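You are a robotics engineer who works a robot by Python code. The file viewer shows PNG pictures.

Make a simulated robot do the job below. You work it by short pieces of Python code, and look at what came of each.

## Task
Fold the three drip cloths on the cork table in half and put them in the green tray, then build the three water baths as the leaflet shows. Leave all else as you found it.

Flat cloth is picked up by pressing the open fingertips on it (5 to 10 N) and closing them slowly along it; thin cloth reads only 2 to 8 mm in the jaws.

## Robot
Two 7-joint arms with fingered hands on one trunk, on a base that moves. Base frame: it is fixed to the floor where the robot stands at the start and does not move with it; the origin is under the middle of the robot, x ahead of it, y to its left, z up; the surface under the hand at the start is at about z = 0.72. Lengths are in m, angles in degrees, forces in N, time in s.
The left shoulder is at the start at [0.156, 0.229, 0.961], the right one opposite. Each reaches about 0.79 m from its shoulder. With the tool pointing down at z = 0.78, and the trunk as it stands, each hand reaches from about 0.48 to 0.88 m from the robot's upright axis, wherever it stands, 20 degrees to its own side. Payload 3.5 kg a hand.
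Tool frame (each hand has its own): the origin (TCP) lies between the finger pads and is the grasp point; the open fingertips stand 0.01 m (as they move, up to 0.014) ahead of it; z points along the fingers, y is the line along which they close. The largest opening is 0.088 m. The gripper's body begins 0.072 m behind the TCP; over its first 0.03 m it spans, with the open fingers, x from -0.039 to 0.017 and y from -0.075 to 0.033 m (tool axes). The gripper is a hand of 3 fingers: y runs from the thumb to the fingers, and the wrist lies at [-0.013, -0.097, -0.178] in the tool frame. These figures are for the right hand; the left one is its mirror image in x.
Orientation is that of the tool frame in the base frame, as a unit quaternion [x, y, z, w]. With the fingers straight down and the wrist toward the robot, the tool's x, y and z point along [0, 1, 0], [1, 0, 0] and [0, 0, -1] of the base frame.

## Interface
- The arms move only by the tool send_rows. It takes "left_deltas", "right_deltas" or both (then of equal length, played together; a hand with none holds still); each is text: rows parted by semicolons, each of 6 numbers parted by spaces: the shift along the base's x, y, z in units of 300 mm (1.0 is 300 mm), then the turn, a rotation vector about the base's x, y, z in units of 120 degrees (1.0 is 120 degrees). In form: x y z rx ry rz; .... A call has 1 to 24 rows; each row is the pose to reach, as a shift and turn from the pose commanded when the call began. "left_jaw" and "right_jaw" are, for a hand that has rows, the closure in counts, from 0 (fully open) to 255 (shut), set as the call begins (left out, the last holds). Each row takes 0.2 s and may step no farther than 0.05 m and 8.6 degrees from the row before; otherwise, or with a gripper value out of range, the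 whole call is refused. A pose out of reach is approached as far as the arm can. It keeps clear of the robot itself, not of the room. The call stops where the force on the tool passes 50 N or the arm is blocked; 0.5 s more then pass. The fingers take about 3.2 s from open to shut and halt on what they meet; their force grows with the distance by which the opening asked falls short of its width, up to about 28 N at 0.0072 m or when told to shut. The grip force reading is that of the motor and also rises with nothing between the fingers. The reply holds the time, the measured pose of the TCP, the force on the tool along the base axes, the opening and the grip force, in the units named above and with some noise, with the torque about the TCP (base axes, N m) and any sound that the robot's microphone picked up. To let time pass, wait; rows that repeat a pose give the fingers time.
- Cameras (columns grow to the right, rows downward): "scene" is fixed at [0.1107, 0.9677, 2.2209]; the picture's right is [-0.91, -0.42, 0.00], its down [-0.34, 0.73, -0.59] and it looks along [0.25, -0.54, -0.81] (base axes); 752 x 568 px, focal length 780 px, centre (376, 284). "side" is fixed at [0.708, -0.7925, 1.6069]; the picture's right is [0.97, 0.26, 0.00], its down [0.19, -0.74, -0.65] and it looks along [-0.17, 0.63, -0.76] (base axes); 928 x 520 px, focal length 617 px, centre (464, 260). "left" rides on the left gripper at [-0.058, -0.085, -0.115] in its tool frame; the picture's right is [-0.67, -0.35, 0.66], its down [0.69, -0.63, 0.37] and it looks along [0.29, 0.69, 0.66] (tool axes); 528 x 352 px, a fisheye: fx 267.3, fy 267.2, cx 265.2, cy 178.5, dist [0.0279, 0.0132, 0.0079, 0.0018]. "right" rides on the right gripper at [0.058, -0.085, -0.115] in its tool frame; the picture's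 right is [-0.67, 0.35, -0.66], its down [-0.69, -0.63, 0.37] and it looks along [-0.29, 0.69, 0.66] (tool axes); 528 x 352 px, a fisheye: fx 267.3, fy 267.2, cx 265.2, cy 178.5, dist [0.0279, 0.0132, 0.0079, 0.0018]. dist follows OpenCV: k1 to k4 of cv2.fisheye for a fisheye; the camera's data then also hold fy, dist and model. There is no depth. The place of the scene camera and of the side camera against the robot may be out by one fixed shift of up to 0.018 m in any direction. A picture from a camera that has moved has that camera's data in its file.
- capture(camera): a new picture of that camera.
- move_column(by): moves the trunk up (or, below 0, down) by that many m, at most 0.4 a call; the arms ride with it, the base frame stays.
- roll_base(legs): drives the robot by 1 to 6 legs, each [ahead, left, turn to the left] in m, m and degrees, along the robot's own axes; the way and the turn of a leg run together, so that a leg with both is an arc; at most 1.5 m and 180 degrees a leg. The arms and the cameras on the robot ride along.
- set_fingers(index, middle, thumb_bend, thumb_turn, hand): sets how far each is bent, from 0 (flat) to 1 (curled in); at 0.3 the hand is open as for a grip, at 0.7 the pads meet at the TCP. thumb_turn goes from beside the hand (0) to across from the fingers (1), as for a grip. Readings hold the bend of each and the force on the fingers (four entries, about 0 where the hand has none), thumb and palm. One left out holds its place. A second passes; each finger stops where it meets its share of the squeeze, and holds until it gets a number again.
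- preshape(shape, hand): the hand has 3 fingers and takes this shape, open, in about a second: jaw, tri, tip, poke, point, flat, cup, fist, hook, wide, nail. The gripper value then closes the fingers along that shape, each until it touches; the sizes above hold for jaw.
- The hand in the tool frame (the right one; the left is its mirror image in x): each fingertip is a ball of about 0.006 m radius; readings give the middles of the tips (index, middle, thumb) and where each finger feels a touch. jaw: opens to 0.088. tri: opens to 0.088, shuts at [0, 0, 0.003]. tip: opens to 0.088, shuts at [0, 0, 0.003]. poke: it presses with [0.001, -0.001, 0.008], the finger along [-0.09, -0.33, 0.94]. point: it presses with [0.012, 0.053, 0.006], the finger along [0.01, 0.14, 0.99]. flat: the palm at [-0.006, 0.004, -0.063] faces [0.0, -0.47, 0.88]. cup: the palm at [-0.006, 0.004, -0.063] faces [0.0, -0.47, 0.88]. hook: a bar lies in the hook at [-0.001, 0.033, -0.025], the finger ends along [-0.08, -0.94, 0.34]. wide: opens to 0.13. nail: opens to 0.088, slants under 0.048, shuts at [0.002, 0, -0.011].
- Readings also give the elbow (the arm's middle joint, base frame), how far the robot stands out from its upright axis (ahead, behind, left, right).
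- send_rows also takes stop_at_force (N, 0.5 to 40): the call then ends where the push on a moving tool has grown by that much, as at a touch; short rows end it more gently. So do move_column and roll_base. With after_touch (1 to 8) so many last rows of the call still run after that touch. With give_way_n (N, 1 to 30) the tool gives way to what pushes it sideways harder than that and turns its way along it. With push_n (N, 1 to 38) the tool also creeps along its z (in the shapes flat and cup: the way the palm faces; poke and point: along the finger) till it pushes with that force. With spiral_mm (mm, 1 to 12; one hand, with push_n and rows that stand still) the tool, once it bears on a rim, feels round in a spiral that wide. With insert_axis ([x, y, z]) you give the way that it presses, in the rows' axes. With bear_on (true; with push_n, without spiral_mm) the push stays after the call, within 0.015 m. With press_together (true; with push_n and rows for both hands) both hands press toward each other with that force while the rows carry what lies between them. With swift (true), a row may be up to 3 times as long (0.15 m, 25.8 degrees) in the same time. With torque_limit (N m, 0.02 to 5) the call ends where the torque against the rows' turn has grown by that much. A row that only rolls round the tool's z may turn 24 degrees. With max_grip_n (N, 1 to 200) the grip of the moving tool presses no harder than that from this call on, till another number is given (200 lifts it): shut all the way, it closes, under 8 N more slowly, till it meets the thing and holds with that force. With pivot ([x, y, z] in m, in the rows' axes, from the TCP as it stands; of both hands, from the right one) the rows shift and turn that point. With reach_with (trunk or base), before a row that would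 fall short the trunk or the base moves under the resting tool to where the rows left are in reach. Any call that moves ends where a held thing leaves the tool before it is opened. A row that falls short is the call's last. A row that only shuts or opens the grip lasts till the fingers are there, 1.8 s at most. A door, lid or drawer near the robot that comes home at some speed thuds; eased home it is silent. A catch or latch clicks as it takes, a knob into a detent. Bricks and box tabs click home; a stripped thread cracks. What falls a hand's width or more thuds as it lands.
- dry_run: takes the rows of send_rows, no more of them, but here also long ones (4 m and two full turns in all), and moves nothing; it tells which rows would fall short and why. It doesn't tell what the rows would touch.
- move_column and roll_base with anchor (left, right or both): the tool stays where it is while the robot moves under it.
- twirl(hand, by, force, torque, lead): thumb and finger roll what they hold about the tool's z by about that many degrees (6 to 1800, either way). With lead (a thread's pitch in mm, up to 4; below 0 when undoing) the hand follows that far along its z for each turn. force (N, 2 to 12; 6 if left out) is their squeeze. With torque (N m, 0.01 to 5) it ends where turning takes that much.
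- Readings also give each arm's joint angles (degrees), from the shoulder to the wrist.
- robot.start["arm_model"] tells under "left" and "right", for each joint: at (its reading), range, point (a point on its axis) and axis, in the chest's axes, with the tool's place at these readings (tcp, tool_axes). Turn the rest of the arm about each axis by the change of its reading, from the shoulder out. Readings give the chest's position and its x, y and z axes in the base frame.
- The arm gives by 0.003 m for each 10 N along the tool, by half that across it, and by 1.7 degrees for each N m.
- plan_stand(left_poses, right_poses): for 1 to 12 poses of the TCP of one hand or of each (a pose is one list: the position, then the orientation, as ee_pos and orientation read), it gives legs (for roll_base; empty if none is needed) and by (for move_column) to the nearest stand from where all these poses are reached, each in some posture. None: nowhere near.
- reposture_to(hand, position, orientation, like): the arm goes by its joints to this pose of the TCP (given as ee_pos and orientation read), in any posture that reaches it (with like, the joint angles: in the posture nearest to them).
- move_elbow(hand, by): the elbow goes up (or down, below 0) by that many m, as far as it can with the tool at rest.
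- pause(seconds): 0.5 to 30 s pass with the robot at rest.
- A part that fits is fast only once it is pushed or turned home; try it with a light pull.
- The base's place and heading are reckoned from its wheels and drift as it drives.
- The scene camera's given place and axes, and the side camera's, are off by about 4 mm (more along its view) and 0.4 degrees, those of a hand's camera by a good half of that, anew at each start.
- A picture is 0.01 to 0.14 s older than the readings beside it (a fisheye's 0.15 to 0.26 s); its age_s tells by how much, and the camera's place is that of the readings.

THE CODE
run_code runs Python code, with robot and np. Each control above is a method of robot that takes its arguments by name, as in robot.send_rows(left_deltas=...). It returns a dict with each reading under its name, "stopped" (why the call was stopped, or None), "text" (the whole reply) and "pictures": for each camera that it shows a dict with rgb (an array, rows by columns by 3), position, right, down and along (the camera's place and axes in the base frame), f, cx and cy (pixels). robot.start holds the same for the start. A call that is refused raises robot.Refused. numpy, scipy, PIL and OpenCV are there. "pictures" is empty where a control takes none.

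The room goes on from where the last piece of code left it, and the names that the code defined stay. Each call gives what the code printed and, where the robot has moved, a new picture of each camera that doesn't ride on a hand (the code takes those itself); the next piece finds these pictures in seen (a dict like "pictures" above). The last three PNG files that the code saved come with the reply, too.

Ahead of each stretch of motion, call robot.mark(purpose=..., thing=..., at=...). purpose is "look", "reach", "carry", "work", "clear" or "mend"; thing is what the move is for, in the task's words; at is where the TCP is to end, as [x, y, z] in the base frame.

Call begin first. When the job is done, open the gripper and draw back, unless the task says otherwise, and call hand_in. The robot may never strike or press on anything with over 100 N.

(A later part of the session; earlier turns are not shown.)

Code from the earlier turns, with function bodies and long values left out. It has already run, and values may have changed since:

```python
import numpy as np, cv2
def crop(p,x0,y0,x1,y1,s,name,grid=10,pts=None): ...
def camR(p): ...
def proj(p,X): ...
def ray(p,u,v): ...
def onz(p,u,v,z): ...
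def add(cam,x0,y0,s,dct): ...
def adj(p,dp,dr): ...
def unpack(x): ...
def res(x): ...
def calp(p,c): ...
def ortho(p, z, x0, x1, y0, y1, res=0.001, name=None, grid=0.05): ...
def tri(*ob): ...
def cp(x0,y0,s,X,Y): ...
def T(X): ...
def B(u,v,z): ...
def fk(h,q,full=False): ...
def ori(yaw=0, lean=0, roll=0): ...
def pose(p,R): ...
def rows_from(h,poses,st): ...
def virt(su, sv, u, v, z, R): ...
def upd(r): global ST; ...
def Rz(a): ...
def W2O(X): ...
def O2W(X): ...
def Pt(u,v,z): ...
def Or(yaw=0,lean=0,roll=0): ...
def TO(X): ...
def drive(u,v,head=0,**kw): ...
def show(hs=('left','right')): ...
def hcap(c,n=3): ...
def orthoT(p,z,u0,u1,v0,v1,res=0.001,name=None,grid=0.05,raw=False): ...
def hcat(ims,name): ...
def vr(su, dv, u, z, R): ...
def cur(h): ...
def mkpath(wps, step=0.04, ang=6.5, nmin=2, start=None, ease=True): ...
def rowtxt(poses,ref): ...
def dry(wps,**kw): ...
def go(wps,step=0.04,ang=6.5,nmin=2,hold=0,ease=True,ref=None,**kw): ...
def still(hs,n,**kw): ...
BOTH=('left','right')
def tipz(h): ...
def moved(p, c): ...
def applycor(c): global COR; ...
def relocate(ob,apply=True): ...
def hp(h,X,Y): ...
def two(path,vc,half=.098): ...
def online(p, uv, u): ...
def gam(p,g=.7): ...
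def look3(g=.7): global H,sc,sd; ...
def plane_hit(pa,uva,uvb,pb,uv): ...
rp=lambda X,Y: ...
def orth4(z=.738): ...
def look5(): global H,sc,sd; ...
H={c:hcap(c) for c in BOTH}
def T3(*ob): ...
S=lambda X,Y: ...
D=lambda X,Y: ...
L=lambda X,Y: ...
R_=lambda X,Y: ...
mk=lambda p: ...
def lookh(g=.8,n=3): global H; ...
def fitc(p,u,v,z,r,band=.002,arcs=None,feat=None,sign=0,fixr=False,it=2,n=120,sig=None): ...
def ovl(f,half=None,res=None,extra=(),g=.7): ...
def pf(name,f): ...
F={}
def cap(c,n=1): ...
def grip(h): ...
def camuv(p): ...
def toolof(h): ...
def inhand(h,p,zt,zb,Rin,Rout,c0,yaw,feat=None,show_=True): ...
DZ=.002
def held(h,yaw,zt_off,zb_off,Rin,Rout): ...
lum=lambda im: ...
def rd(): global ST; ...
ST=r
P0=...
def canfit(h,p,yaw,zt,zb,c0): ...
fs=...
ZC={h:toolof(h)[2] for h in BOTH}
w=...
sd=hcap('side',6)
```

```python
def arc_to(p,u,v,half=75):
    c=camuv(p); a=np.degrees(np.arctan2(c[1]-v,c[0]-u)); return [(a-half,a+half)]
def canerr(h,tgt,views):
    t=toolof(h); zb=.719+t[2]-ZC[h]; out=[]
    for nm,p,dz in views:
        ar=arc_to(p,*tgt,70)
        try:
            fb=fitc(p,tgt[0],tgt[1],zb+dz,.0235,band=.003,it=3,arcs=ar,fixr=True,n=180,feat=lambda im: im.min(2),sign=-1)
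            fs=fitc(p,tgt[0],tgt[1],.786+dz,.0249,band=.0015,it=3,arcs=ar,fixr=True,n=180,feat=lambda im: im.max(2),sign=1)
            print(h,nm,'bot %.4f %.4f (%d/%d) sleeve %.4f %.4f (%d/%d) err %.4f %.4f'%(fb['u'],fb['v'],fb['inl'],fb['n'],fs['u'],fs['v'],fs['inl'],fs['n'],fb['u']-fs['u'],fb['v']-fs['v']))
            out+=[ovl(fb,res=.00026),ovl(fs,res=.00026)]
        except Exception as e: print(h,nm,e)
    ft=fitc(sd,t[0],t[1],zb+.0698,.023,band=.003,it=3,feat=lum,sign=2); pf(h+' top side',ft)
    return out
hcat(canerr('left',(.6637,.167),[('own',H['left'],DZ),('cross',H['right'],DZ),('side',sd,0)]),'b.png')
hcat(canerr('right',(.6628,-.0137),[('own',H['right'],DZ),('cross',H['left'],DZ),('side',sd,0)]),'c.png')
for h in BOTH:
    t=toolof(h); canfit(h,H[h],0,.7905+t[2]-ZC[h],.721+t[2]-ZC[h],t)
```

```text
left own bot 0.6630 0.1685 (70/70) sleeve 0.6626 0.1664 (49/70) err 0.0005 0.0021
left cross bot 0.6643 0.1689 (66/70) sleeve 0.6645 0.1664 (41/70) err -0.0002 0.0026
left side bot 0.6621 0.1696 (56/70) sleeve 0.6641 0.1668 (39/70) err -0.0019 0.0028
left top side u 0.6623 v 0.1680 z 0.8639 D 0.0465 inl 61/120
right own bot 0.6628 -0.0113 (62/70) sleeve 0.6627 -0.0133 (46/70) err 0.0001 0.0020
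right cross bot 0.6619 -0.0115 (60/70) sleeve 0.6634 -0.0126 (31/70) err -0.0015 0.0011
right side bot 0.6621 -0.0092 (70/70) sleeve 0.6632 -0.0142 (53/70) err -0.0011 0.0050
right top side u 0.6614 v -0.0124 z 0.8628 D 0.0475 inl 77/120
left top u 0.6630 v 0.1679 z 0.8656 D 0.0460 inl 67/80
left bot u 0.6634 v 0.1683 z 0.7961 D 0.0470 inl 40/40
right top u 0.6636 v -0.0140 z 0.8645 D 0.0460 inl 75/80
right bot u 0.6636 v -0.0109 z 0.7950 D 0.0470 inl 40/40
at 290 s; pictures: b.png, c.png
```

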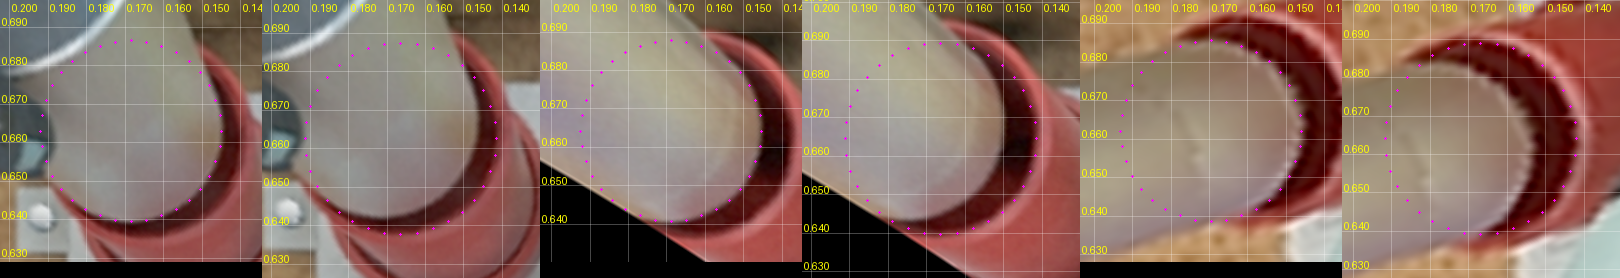

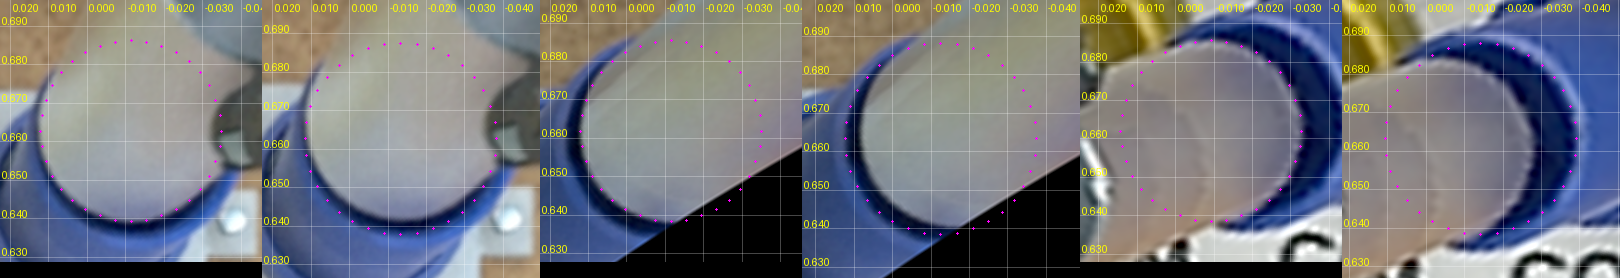

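```python
tl,tr=toolof('left'),toolof('right')
cl=tl[:2]+[.001,-.0012]; cr=tr[:2]+[.0011,-.0004]
w={'left':[(Pt(*cl,.857),Or(0,0)),(Pt(*cl,.85),Or(0,0)),(Pt(*cl,.796),Or(0,0))],
   'right':[(Pt(*cr,.858),Or(0,0,-2.3)),(Pt(*cr,.851),Or(0,0,-2.3)),(Pt(*cr,.7968),Or(0,0,-2.3))]}
r=go(w,step=.005,ang=1.2,stop_at_force=5)
show(BOTH); grip('left'); grip('right'); lookh(n=3); sd=hcap('side',4); crop(sd,480,170,620,330,5,'c.png')
```

```text
STOPPED: stopped in row 16 (left hand): the force on the tool changed by as much as was asked; the commanded pose now lies on the row's line, as far along as the tool got
left uvz [0.6646 0.1663 0.801 ] F [-0.1, 0.4, 1.2] w 0.0409 grip 5.0 ff [3.4, 1.6, 0.0, 0.0, 5.0, 0.1] elb [0.4554 0.4432 0.95  ] q [125.2, 60.1, -72.4, 103.9, 100.0, -102.2, 105.5]
right uvz [ 0.6641 -0.0136  0.802 ] F [-0.6, 0.2, 2.0] w 0.0409 grip 5.8 ff [3.1, 2.4, 0.0, 0.0, 5.8, 0.1] elb [ 0.4319 -0.2746  1.003 ] q [139.8, 60.5, -92.0, 102.8, -130.3, 88.6, -131.2]
left w 0.0409 F 5.0 ff [3.4, 1.6, 0.0, 0.0, 5.0, 0.1] tips [[-0.0048, 0.0259, 0.0029], [0.0089, 0.0251, 0.0031], [-0.0016, -0.028, 0.0016]] touch [[-0.0046, 0.0235, 0.0033], [0.0074, 0.0212, 0.0029], [-0.0009, -0.024, 0.0014]] bend [0.51, 0.52, 0.5, 1.0]
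right w 0.0409 F 5.8 ff [3.1, 2.4, 0.0, 0.0, 5.8, 0.1] tips [[0.0047, 0.0268, 0.0029], [-0.0097, 0.0267, 0.0034], [-0.0001, -0.0273, 0.0023]] touch [[0.004, 0.0236, 0.0029], [-0.0076, 0.0218, 0.0033], [0.0003, -0.0225, 0.0015]] bend [0.51, 0.52, 0.5, 1.0]
at 294 s; pictures: scene, side, a.png, c.png
```

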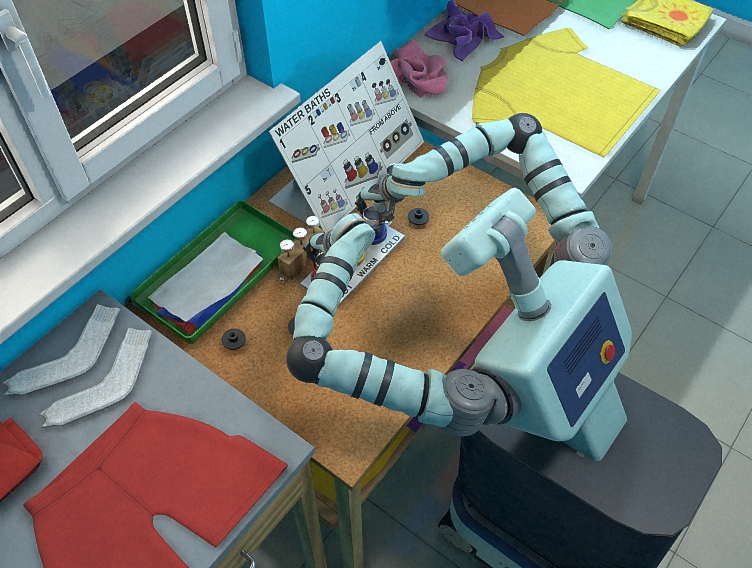

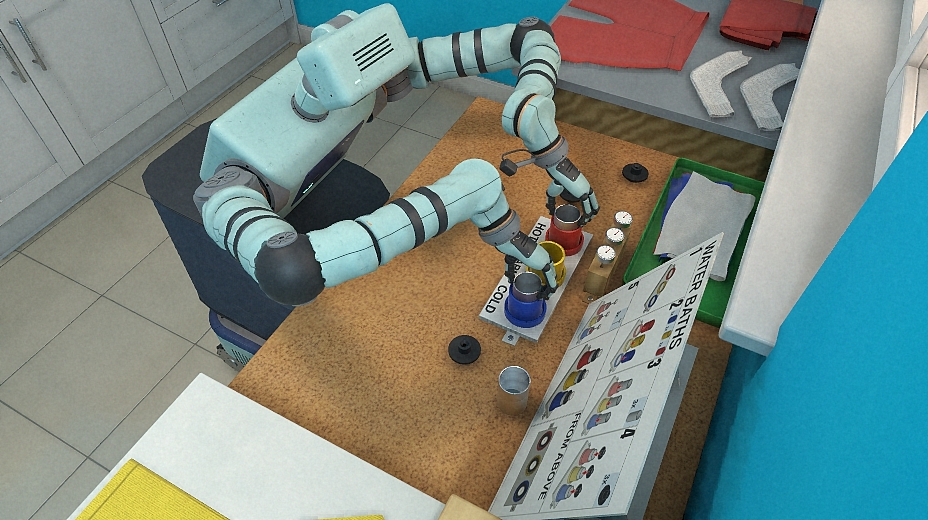

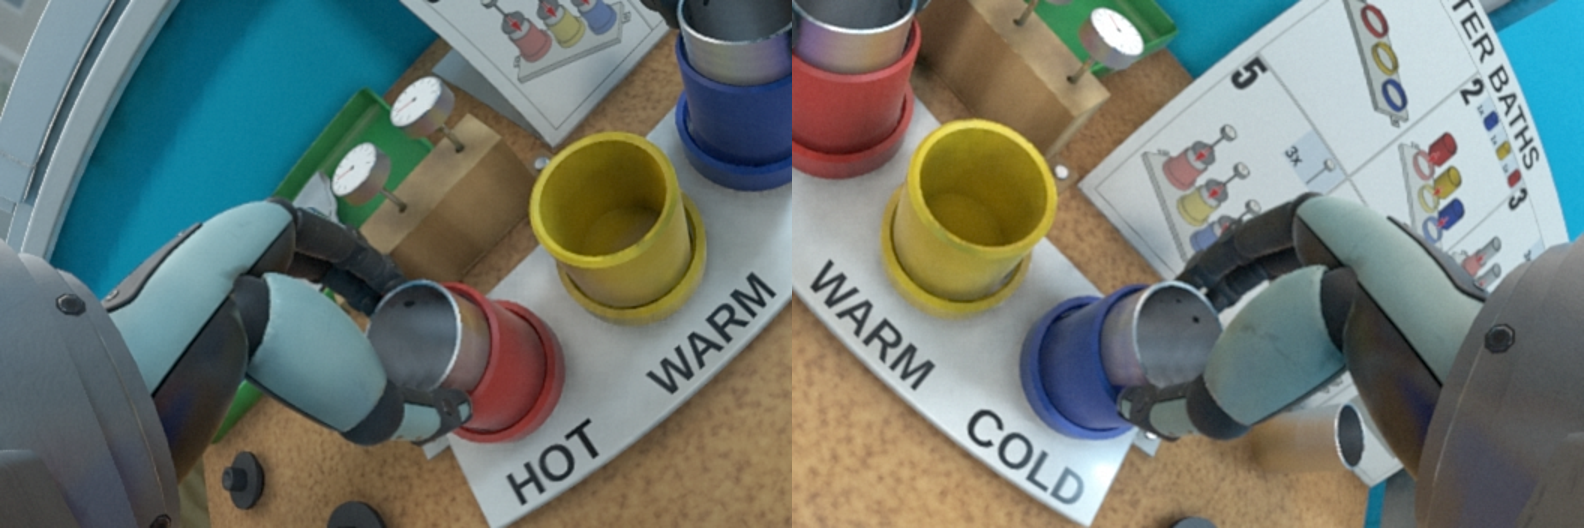

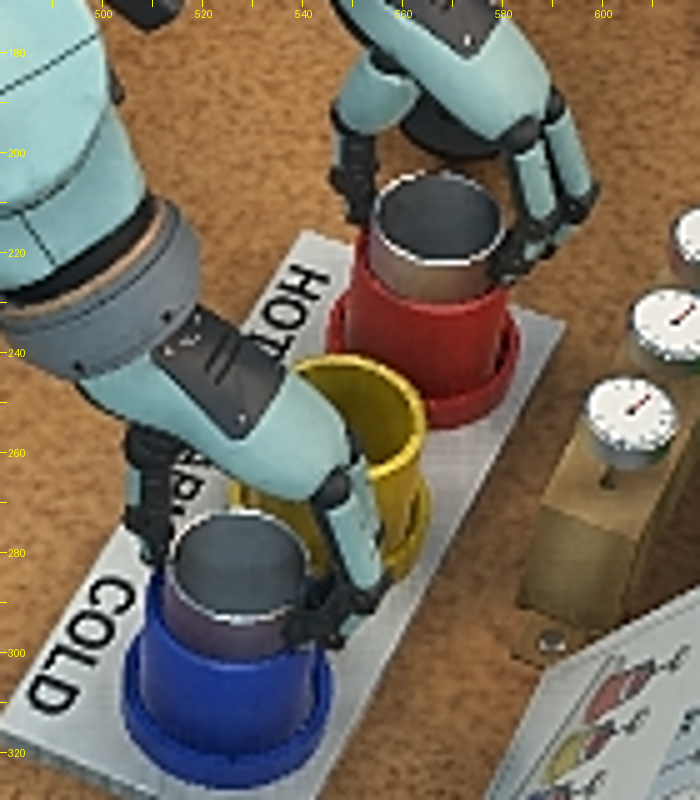

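```python
HBg=dict(H)
robot.mark(purpose='clear',thing='steel cans',at=[float(x) for x in Pt(.664,.167,.84)])
r=still(BOTH,2,left_jaw=85,right_jaw=85)
robot.mark(purpose='reach',thing='third steel can',at=[float(x) for x in Pt(.7156,-.177,.785)])
w={'left':[(Pt(.6646,.1665,.828),Or(0,0)),(Pt(.655,.205,.843),Or(0,0)),(Pt(.63,.28,.825),Or(0,0)),(Pt(.617,.304,.79),Or(0,0))],
   'right':[(Pt(.664,-.0138,.829),Or(0,0,-2)),(Pt(.67,-.05,.845),Or(-2,0)),(Pt(.693,-.14,.843),Or(-7,0)),(Pt(.702,-.175,.83),Or(-10,0))]}
if dry(w): r=go(w,left_jaw=140,right_jaw=60)
show(BOTH); lookh(n=5); sd=hcap('side',6)
F['c2']=fitc(H['right'],.7156,-.177,.7885+DZ,.0228,band=.002,it=3,feat=lum,sign=2); pf('c2',F['c2'])
for k,(u,v) in dict(red=(.664,.167),blu=(.663,-.014)).items():
    F['c'+k]=fitc(sd,u,v,.8048,.023,band=.003,it=3,feat=lum,sign=2); pf(k+' can side',F['c'+k])
F['yelS']=fitc(sd,.664,.078,.786,.025,band=.003,it=3); pf('yel',F['yelS'])
hcat([ovl(F['c2']),orthoT(gam(H['left'],.5),.746,.59,.67,.265,.345,.00014,grid=.01),orthoT(gam(H['left'],.5),.733,.59,.67,.265,.345,.00014,grid=.01)],'b.png')
```

```text
dry 7 rows: every row is in reach
left uvz [0.617  0.3037 0.7899] F [0.7, 0.0, 0.5] w 0.0395 grip 0.0 ff [0.0, 0.0, 0.1, 0.0, 0.1, 0.0] elb [0.3587 0.5572 0.944 ] q [114.7, 88.0, -66.2, 122.0, 99.7, -92.0, 93.0]
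right uvz [ 0.7018 -0.1749  0.8299] F [-1.0, 0.8, -0.2] w 0.0672 grip 0.0 ff [0.0, 0.0, 0.1, 0.1, 0.0, 0.0] elb [ 0.3769 -0.3552  0.992 ] q [137.4, 79.3, -91.9, 97.1, -125.6, 84.0, -144.3]
c2 u 0.7153 v -0.1778 z 0.7905 D 0.0462 inl 87/120
red can side u 0.6625 v 0.1676 z 0.8048 D 0.0461 inl 93/120
blu can side u 0.6629 v -0.0124 z 0.8048 D 0.0457 inl 99/120
yel u 0.6636 v 0.0789 z 0.7860 D 0.0504 inl 96/120
at 297 s; pictures: scene, side, a.png, b.png
```

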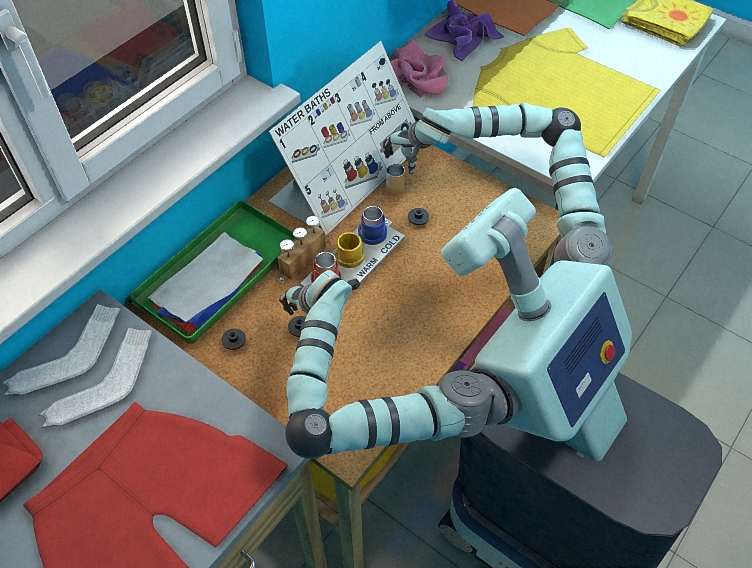

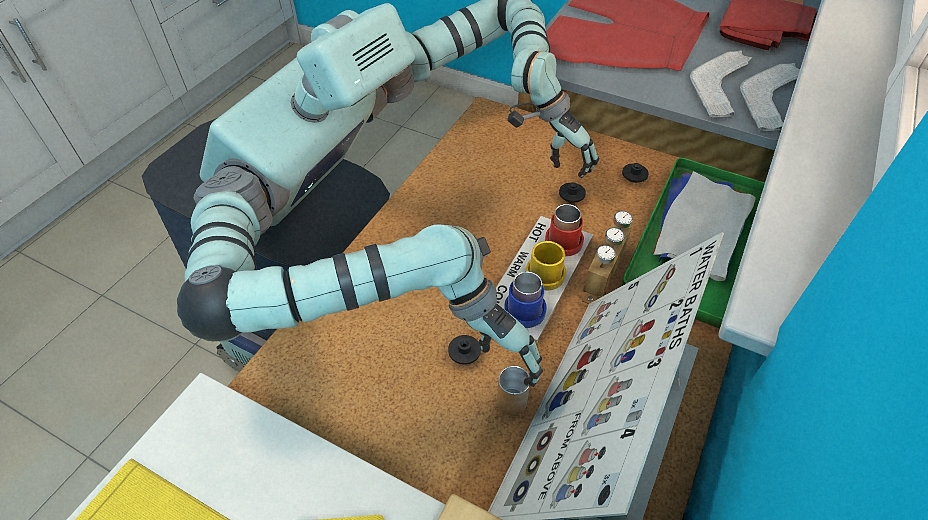

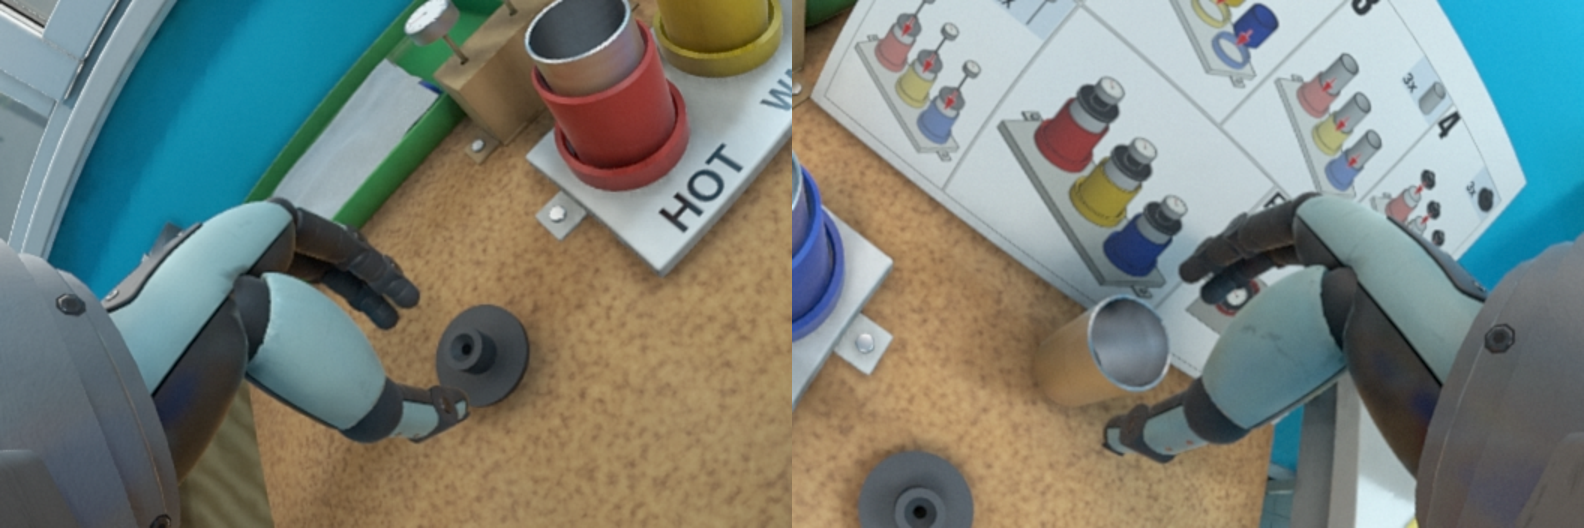

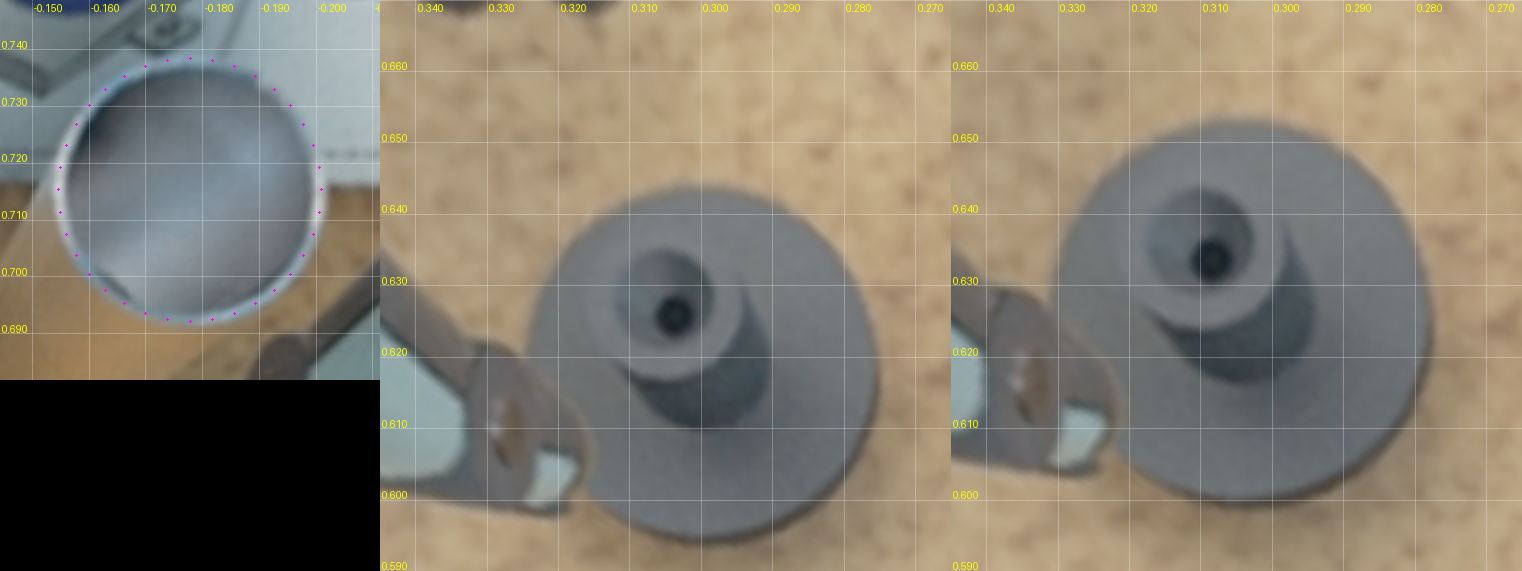

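```python
HBh=dict(H)
w={'right':[(Pt(.7135,-.1765,.812),Or(-10,0)),(Pt(.7155,-.1768,.801),Or(-10,0)),(Pt(.7155,-.1768,.7853),Or(-10,0))]}
r=go(w,step=.02)
r=still(['right'],5,right_jaw=140,max_grip_n=6)
show(['right']); grip('right'); H['right']=hcap('right',3); ZC['right']=toolof('right')[2]
canfit('right',H['right'],-10,.7905,.721,toolof('right'))
ok=ST['right_width']>.037 and min(ST['right_finger forces'][:2])>.8
if ok:
    robot.mark(purpose='carry',thing='third steel can',at=[float(x) for x in Pt(.6636,.079,.802)])
    w={'right':[(Pt(.714,-.175,.818),Or(-10,0)),(Pt(.70,-.135,.868),Or(-8,0)),(Pt(.675,-.04,.886),Or(-3,0)),(Pt(.666,.04,.885),Or(0,0)),(Pt(.664,.075,.876),Or(0,0)),(Pt(.664,.079,.86),Or(0,0))]}
    if dry(w): r=go(w,step=.03)
show(['right']); grip('right'); lookh(n=4); sd=hcap('side',6)
hcat(canerr('right',(.6636,.0789),[('own',H['right'],DZ),('side',sd,0)]),'b.png')
t=toolof('right'); canfit('right',H['right'],0,.7905+t[2]-ZC['right'],.721+t[2]-ZC['right'],t)
crop(sd,480,170,620,330,5,'c.png')
```

```text
right uvz [ 0.7156 -0.177   0.7845] F [-1.0, -0.1, 3.1] w 0.0413 grip 6.4 ff [3.9, 1.2, 0.1, 0.1, 5.1, 0.1] elb [ 0.3885 -0.352   0.974 ] q [131.9, 77.3, -92.4, 95.8, -127.6, 79.1, -140.3]
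right w 0.0413 F 6.4 ff [3.9, 1.2, 0.1, 0.1, 5.1, 0.1] tips [[0.0056, 0.0263, 0.0031], [-0.0092, 0.0261, 0.0029], [-0.0002, -0.028, 0.0017]] touch [[0.0048, 0.0233, 0.0034], [-0.0081, 0.0223, 0.0025], [0.0013, -0.0222, 0.0024]] bend [0.51, 0.52, 0.5, 1.0]
right top u 0.7154 v -0.1778 z 0.7905 D 0.0460 inl 75/80
right bot u 0.7154 v -0.1777 z 0.7210 D 0.0470 inl 35/40
dry 10 rows: every row is in reach
right uvz [0.6644 0.079  0.8606] F [-1.4, -1.0, 2.0] w 0.0413 grip 5.9 ff [3.9, 1.3, 0.0, 0.0, 5.1, 0.0] elb [ 0.4457 -0.1967  1.029 ] q [146.0, 46.0, -88.4, 88.3, -126.2, 94.8, -133.8]
right w 0.0413 F 5.9 ff [3.9, 1.3, 0.0, 0.0, 5.1, 0.0] tips [[0.0062, 0.0266, 0.0039], [-0.0092, 0.0261, 0.0029], [-0.0002, -0.028, 0.0017]] touch [[0.0044, 0.0228, 0.0039], [-0.0083, 0.0214, 0.0025], [0.0015, -0.0232, 0.0023]] bend [0.51, 0.52, 0.5, 1.0]
right own bot 0.6633 0.0785 (67/70) sleeve 0.6640 0.0772 (42/70) err -0.0008 0.0013
right side bot 0.6620 0.0814 (59/70) sleeve 0.6639 0.0782 (52/70) err -0.0019 0.0032
right top side u 0.6632 v 0.0806 z 0.8649 D 0.0463 inl 69/120
right top u 0.6644 v 0.0781 z 0.8666 D 0.0460 inl 73/80
right bot u 0.6638 v 0.0787 z 0.7971 D 0.0470 inl 40/40
at 304 s; pictures: scene, side, a.png, b.png, c.png
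```

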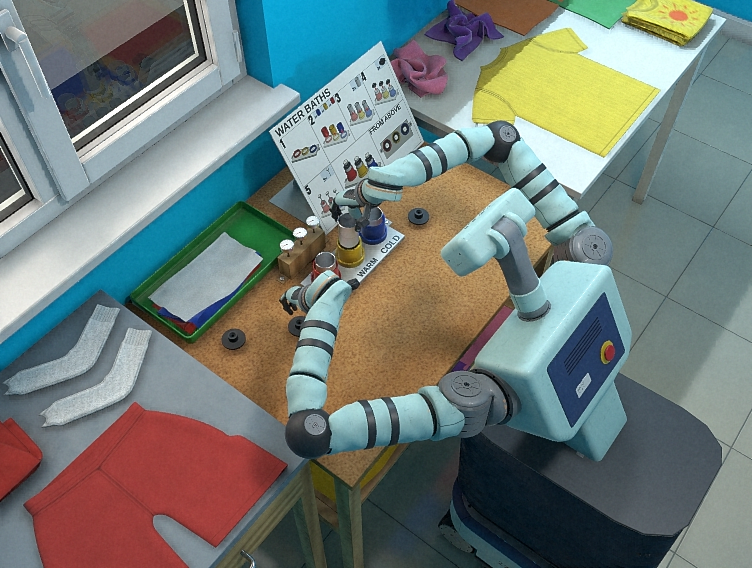

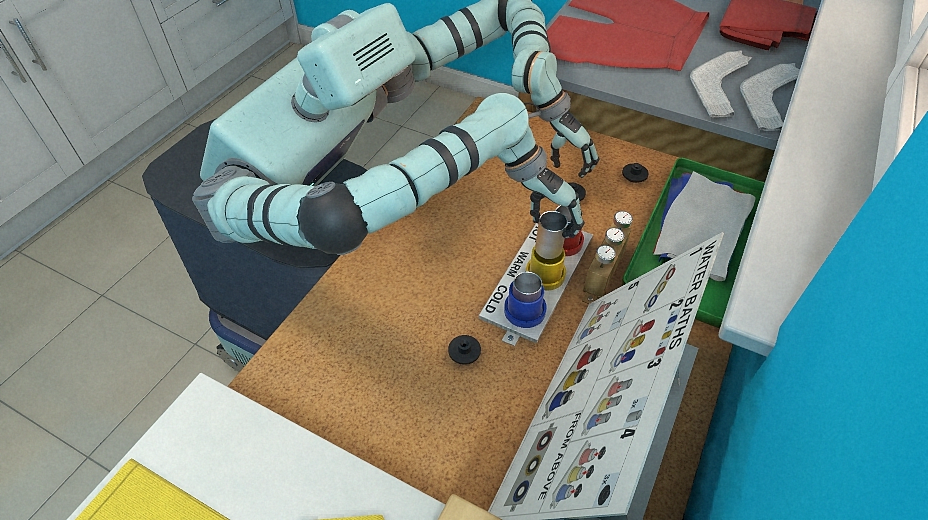

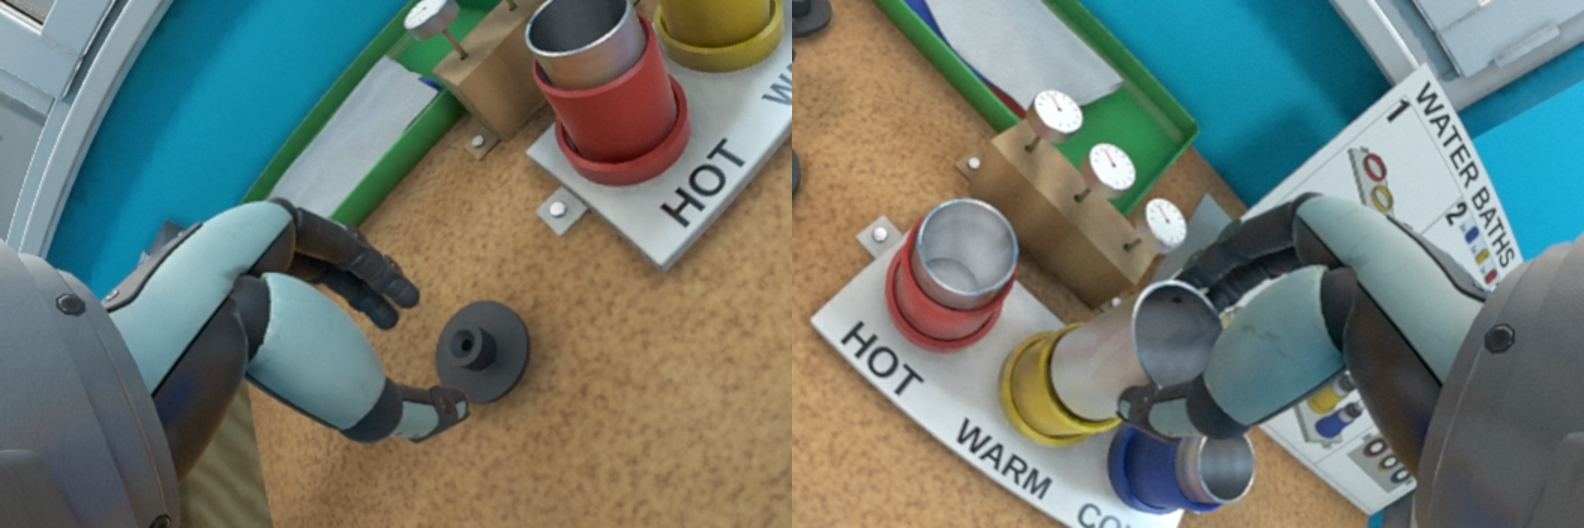

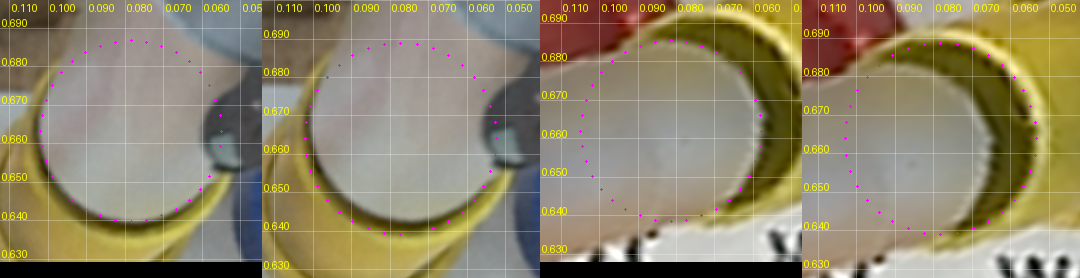

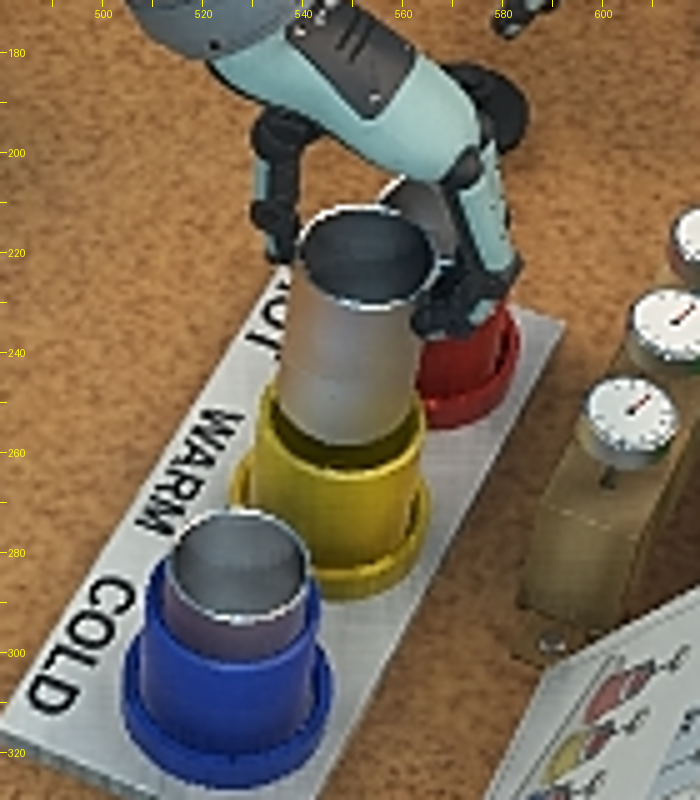

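```python
HBi=dict(H)
cr=toolof('right')[:2]+[.0015,-.0018]
r=go({'right':[(Pt(*cr,.858),Or(0,0)),(Pt(*cr,.851),Or(0,0)),(Pt(*cr,.7975),Or(0,0))]},step=.005,stop_at_force=5)
show(BOTH); grip('right'); dz=toolof('right')[2]-ZC['right']; print(dz)
if dz<.0178:
    robot.mark(purpose='clear',thing='third steel can',at=[float(x) for x in Pt(.664,.078,.84)])
    r=still(['right'],2,right_jaw=85)
    robot.mark(purpose='reach',thing='lids',at=[float(x) for x in Pt(.607,-.1305,.74)])
    w={'right':[(Pt(*cr,.828),Or(0,0)),(Pt(.65,.04,.843),Or(0,0)),(Pt(.615,-.07,.835),Or(0,0)),(Pt(.598,-.122,.81),Or(0,0)),(Pt(.595,-.1305,.788),Or(0,0))]}
    if dry(w): r=go(w,right_jaw=135)
show(BOTH); lookh(n=5); sd=hcap('side',6)
dark=lambda im: im.mean(2)
def lidfit(h,u,v,zk=.746):
    a=fitc(H[h],u,v,zk-.0145,.0265,band=.003,it=3,arcs=[(-100,100)],fixr=True,feat=lambda im: im[...,0]-im[...,2],sign=1)
    b=fitc(H[h],a['u'],a['v'],zk,.007,band=.001,it=3,n=60,feat=dark,sign=1,sig=2)
    pf(h+' disc',a); pf(h+' funnel',b); return a,b
fs=lidfit('left',.6283,.305)+lidfit('right',.607,-.1305)
hcat([ovl(f,half=.032 if f['r']>.02 else .014,g=.5) for f in fs],'b.png')
F['cyel']=fitc(sd,.664,.078,.8048,.023,band=.003,it=3,feat=lum,sign=2); pf('yel can side',F['cyel'])
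```

```text
STOPPED: stopped in row 14 (right hand): the force on the tool changed by as much as was asked; the commanded pose now lies on the row's line, as far along as the tool got
left uvz [0.6171 0.3041 0.7898] F [-1.0, -0.3, -0.6] w 0.0395 grip 0.0 ff [0.0, 0.0, 0.0, 0.0, 0.0, 0.0] elb [0.3596 0.5574 0.944 ] q [114.8, 87.9, -66.2, 121.9, 99.8, -92.1, 93.0]
right uvz [0.6656 0.0772 0.8009] F [-1.0, -0.9, 4.0] w 0.042 grip 6.0 ff [4.3, 1.5, 0.0, 0.1, 5.5, 0.1] elb [ 0.4582 -0.2035  1.001 ] q [140.2, 46.2, -90.0, 93.5, -131.1, 90.1, -125.8]
right w 0.042 F 6.0 ff [4.3, 1.5, 0.0, 0.1, 5.5, 0.1] tips [[0.0039, 0.0263, 0.0034], [-0.0092, 0.0261, 0.0029], [0.0014, -0.0278, 0.0015]] touch [[0.0042, 0.0224, 0.0031], [-0.0071, 0.0217, 0.0032], [0.0012, -0.0228, 0.0021]] bend [0.51, 0.52, 0.5, 0.99]
0.01639999999999997
dry 8 rows: every row is in reach
left uvz [0.6171 0.3034 0.7902] F [0.0, 0.4, 0.6] w 0.0395 grip 0.0 ff [0.0, 0.1, 0.1, 0.0, 0.1, 0.0] elb [0.3596 0.5574 0.944 ] q [114.8, 87.9, -66.2, 121.8, 99.8, -92.1, 93.0]
right uvz [ 0.5952 -0.1307  0.7876] F [0.0, -0.2, 2.7] w 0.0416 grip 0.0 ff [0.0, 0.1, 0.0, 0.0, 0.0, 0.0] elb [ 0.3403 -0.3875  0.984 ] q [135.9, 88.4, -90.8, 125.8, -130.2, 83.4, -133.0]
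left disc u 0.6302 v 0.3046 z 0.7315 D 0.0530 inl 50/67
left funnel u 0.6300 v 0.3046 z 0.7460 D 0.0142 inl 52/60
right disc u 0.6086 v -0.1310 z 0.7315 D 0.0530 inl 48/67
right funnel u 0.6084 v -0.1313 z 0.7460 D 0.0143 inl 53/60
yel can side u 0.6638 v 0.0791 z 0.8048 D 0.0459 inl 93/120
at 311 s; pictures: scene, side, a.png, b.png
```

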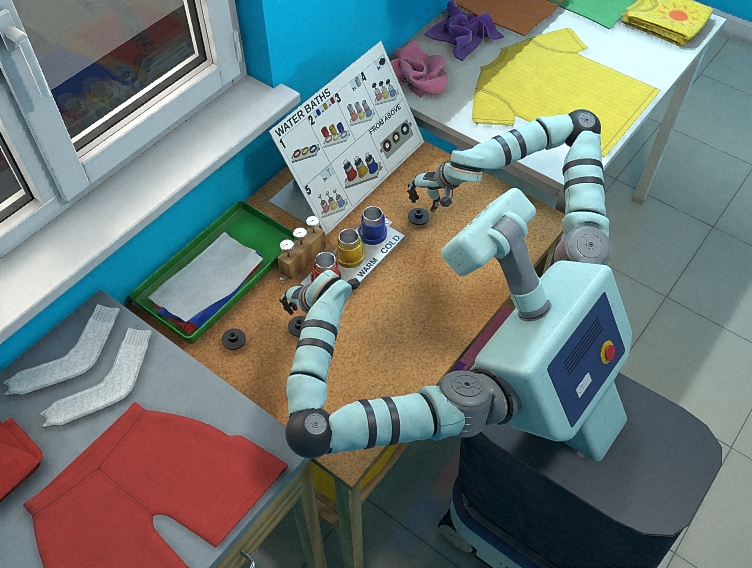

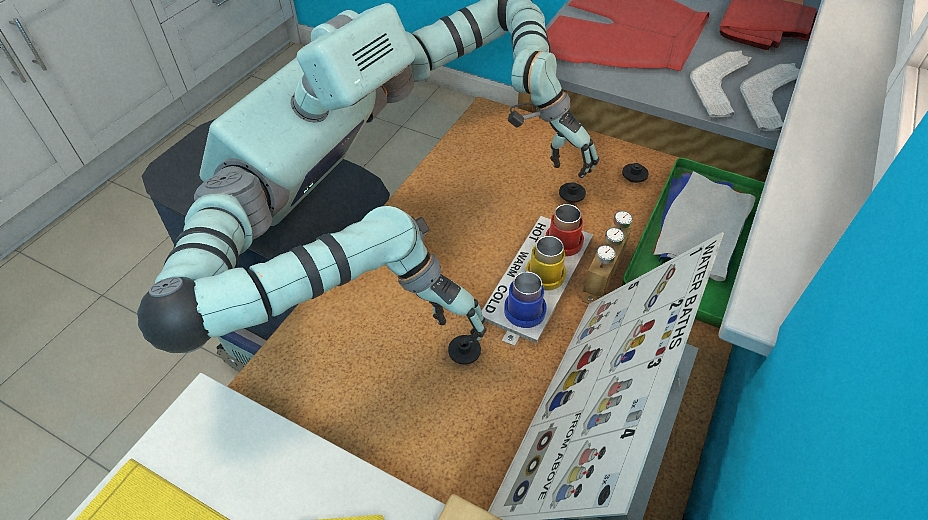

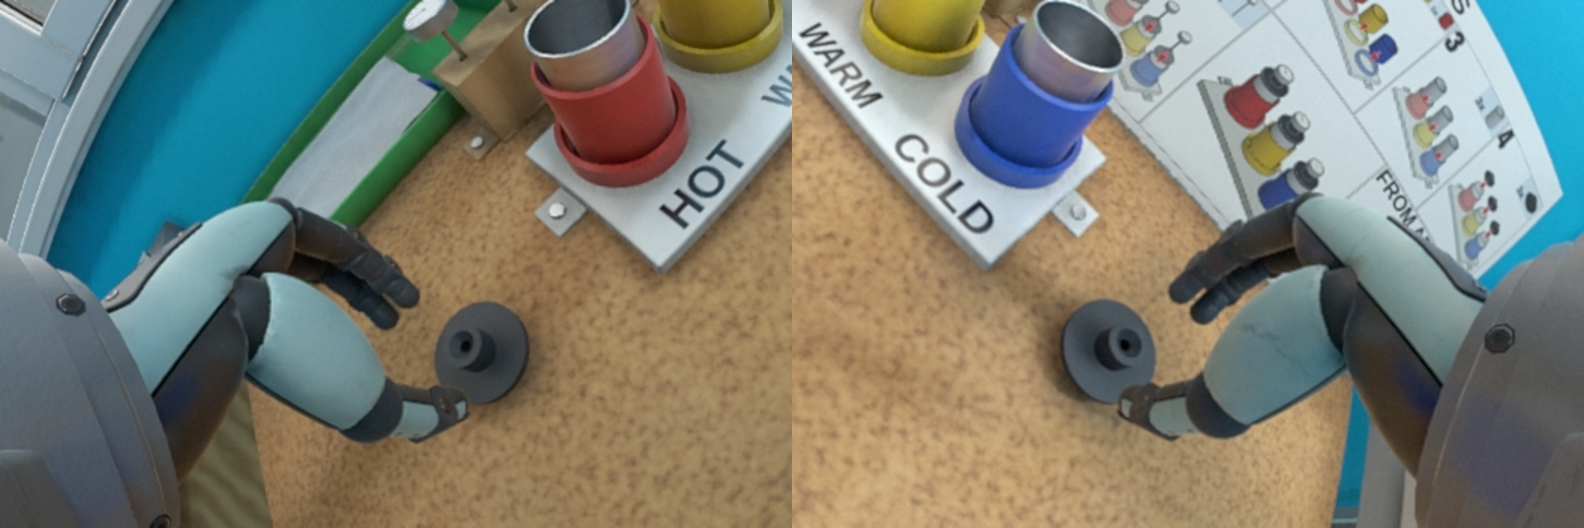

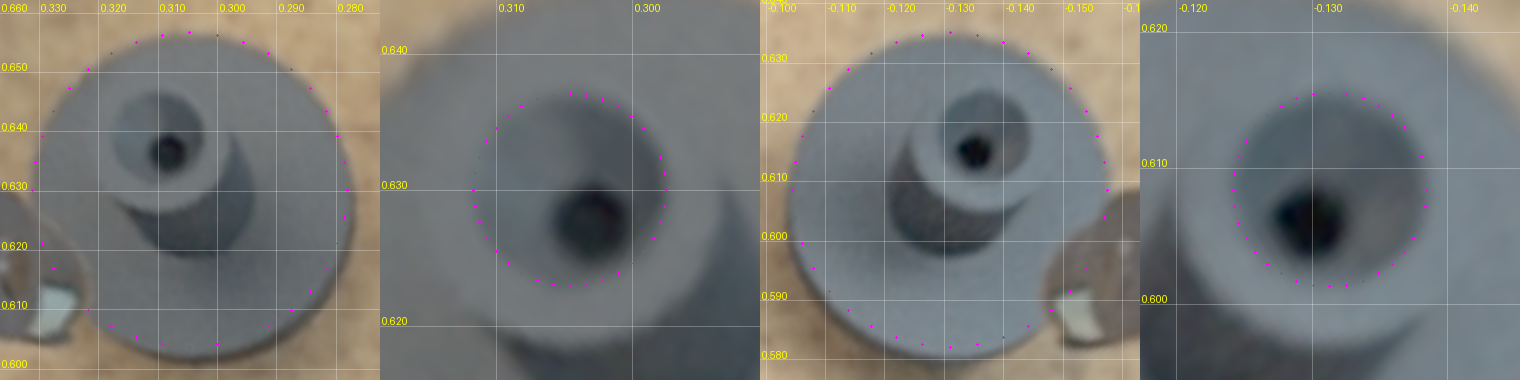

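```python
w={'left':[(Pt(.627,.3038,.767),Or(0,0)),(Pt(.6295,.3038,.755),Or(0,0)),(Pt(.6295,.3038,.7412),Or(0,0))],
   'right':[(Pt(.6055,-.1303,.766),Or(0,0)),(Pt(.608,-.1301,.755),Or(0,0)),(Pt(.608,-.1301,.7412),Or(0,0))]}
r=go(w,step=.015,left_jaw=150,right_jaw=150); show(BOTH)
r=still(BOTH,5,left_jaw=212,right_jaw=212,max_grip_n=5)
show(BOTH); grip('left'); grip('right'); lookh(n=4)
hcat([orthoT(gam(H[h],.5),.7315,toolof(h)[0]-.04,toolof(h)[0]+.04,toolof(h)[1]-.04,toolof(h)[1]+.04,.00014,grid=.01) for h in BOTH],'b.png')
```

```text
left uvz [0.6293 0.3039 0.7425] F [0.6, 0.7, 4.5] w 0.036 grip 0.0 ff [1.9, 2.0, 0.0, 0.0, 0.3, 0.0] elb [0.3681 0.5559 0.924 ] q [108.1, 85.7, -67.7, 121.1, 90.1, -86.2, 92.9]
right uvz [ 0.6076 -0.1308  0.7428] F [-0.4, 0.5, 3.8] w 0.0371 grip 0.1 ff [2.1, 0.0, 0.0, 0.1, 0.2, 0.0] elb [ 0.3538 -0.3839  0.967 ] q [129.2, 86.1, -92.3, 124.6, -135.3, 78.0, -127.5]
left uvz [0.6291 0.3035 0.742 ] F [-0.8, 0.6, 3.8] w 0.0318 grip 4.9 ff [3.4, 0.0, 0.0, 0.0, 2.9, 0.0] elb [0.3681 0.5559 0.923 ] q [108.0, 85.7, -67.7, 121.0, 90.1, -86.1, 92.9]
right uvz [ 0.6074 -0.1303  0.7425] F [-1.1, -1.4, 4.3] w 0.0315 grip 5.5 ff [1.5, 2.0, 0.0, 0.0, 2.1, 0.0] elb [ 0.3548 -0.3838  0.967 ] q [129.3, 86.0, -92.3, 124.6, -135.4, 78.1, -127.4]
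left w 0.0318 F 4.9 ff [3.4, 0.0, 0.0, 0.0, 2.9, 0.0] tips [[-0.0052, 0.0199, 0.0024], [0.009, 0.0213, 0.0019], [-0.0004, -0.0214, 0.002]] touch [[-0.0076, 0.0199, 0.0086], None, [0.0007, -0.0228, 0.0087]] bend [0.58, 0.57, 0.56, 1.0]
right w 0.0315 F 5.5 ff [1.5, 2.0, 0.0, 0.0, 2.1, 0.0] tips [[0.005, 0.02, 0.0029], [-0.0087, 0.0217, 0.003], [0.0001, -0.0209, 0.0011]] touch [[0.0075, 0.0187, 0.0071], [-0.0078, 0.0205, 0.0091], [-0.0033, -0.0223, 0.0087]] bend [0.58, 0.56, 0.56, 1.0]
at 314 s; pictures: scene, side, a.png, b.png
```

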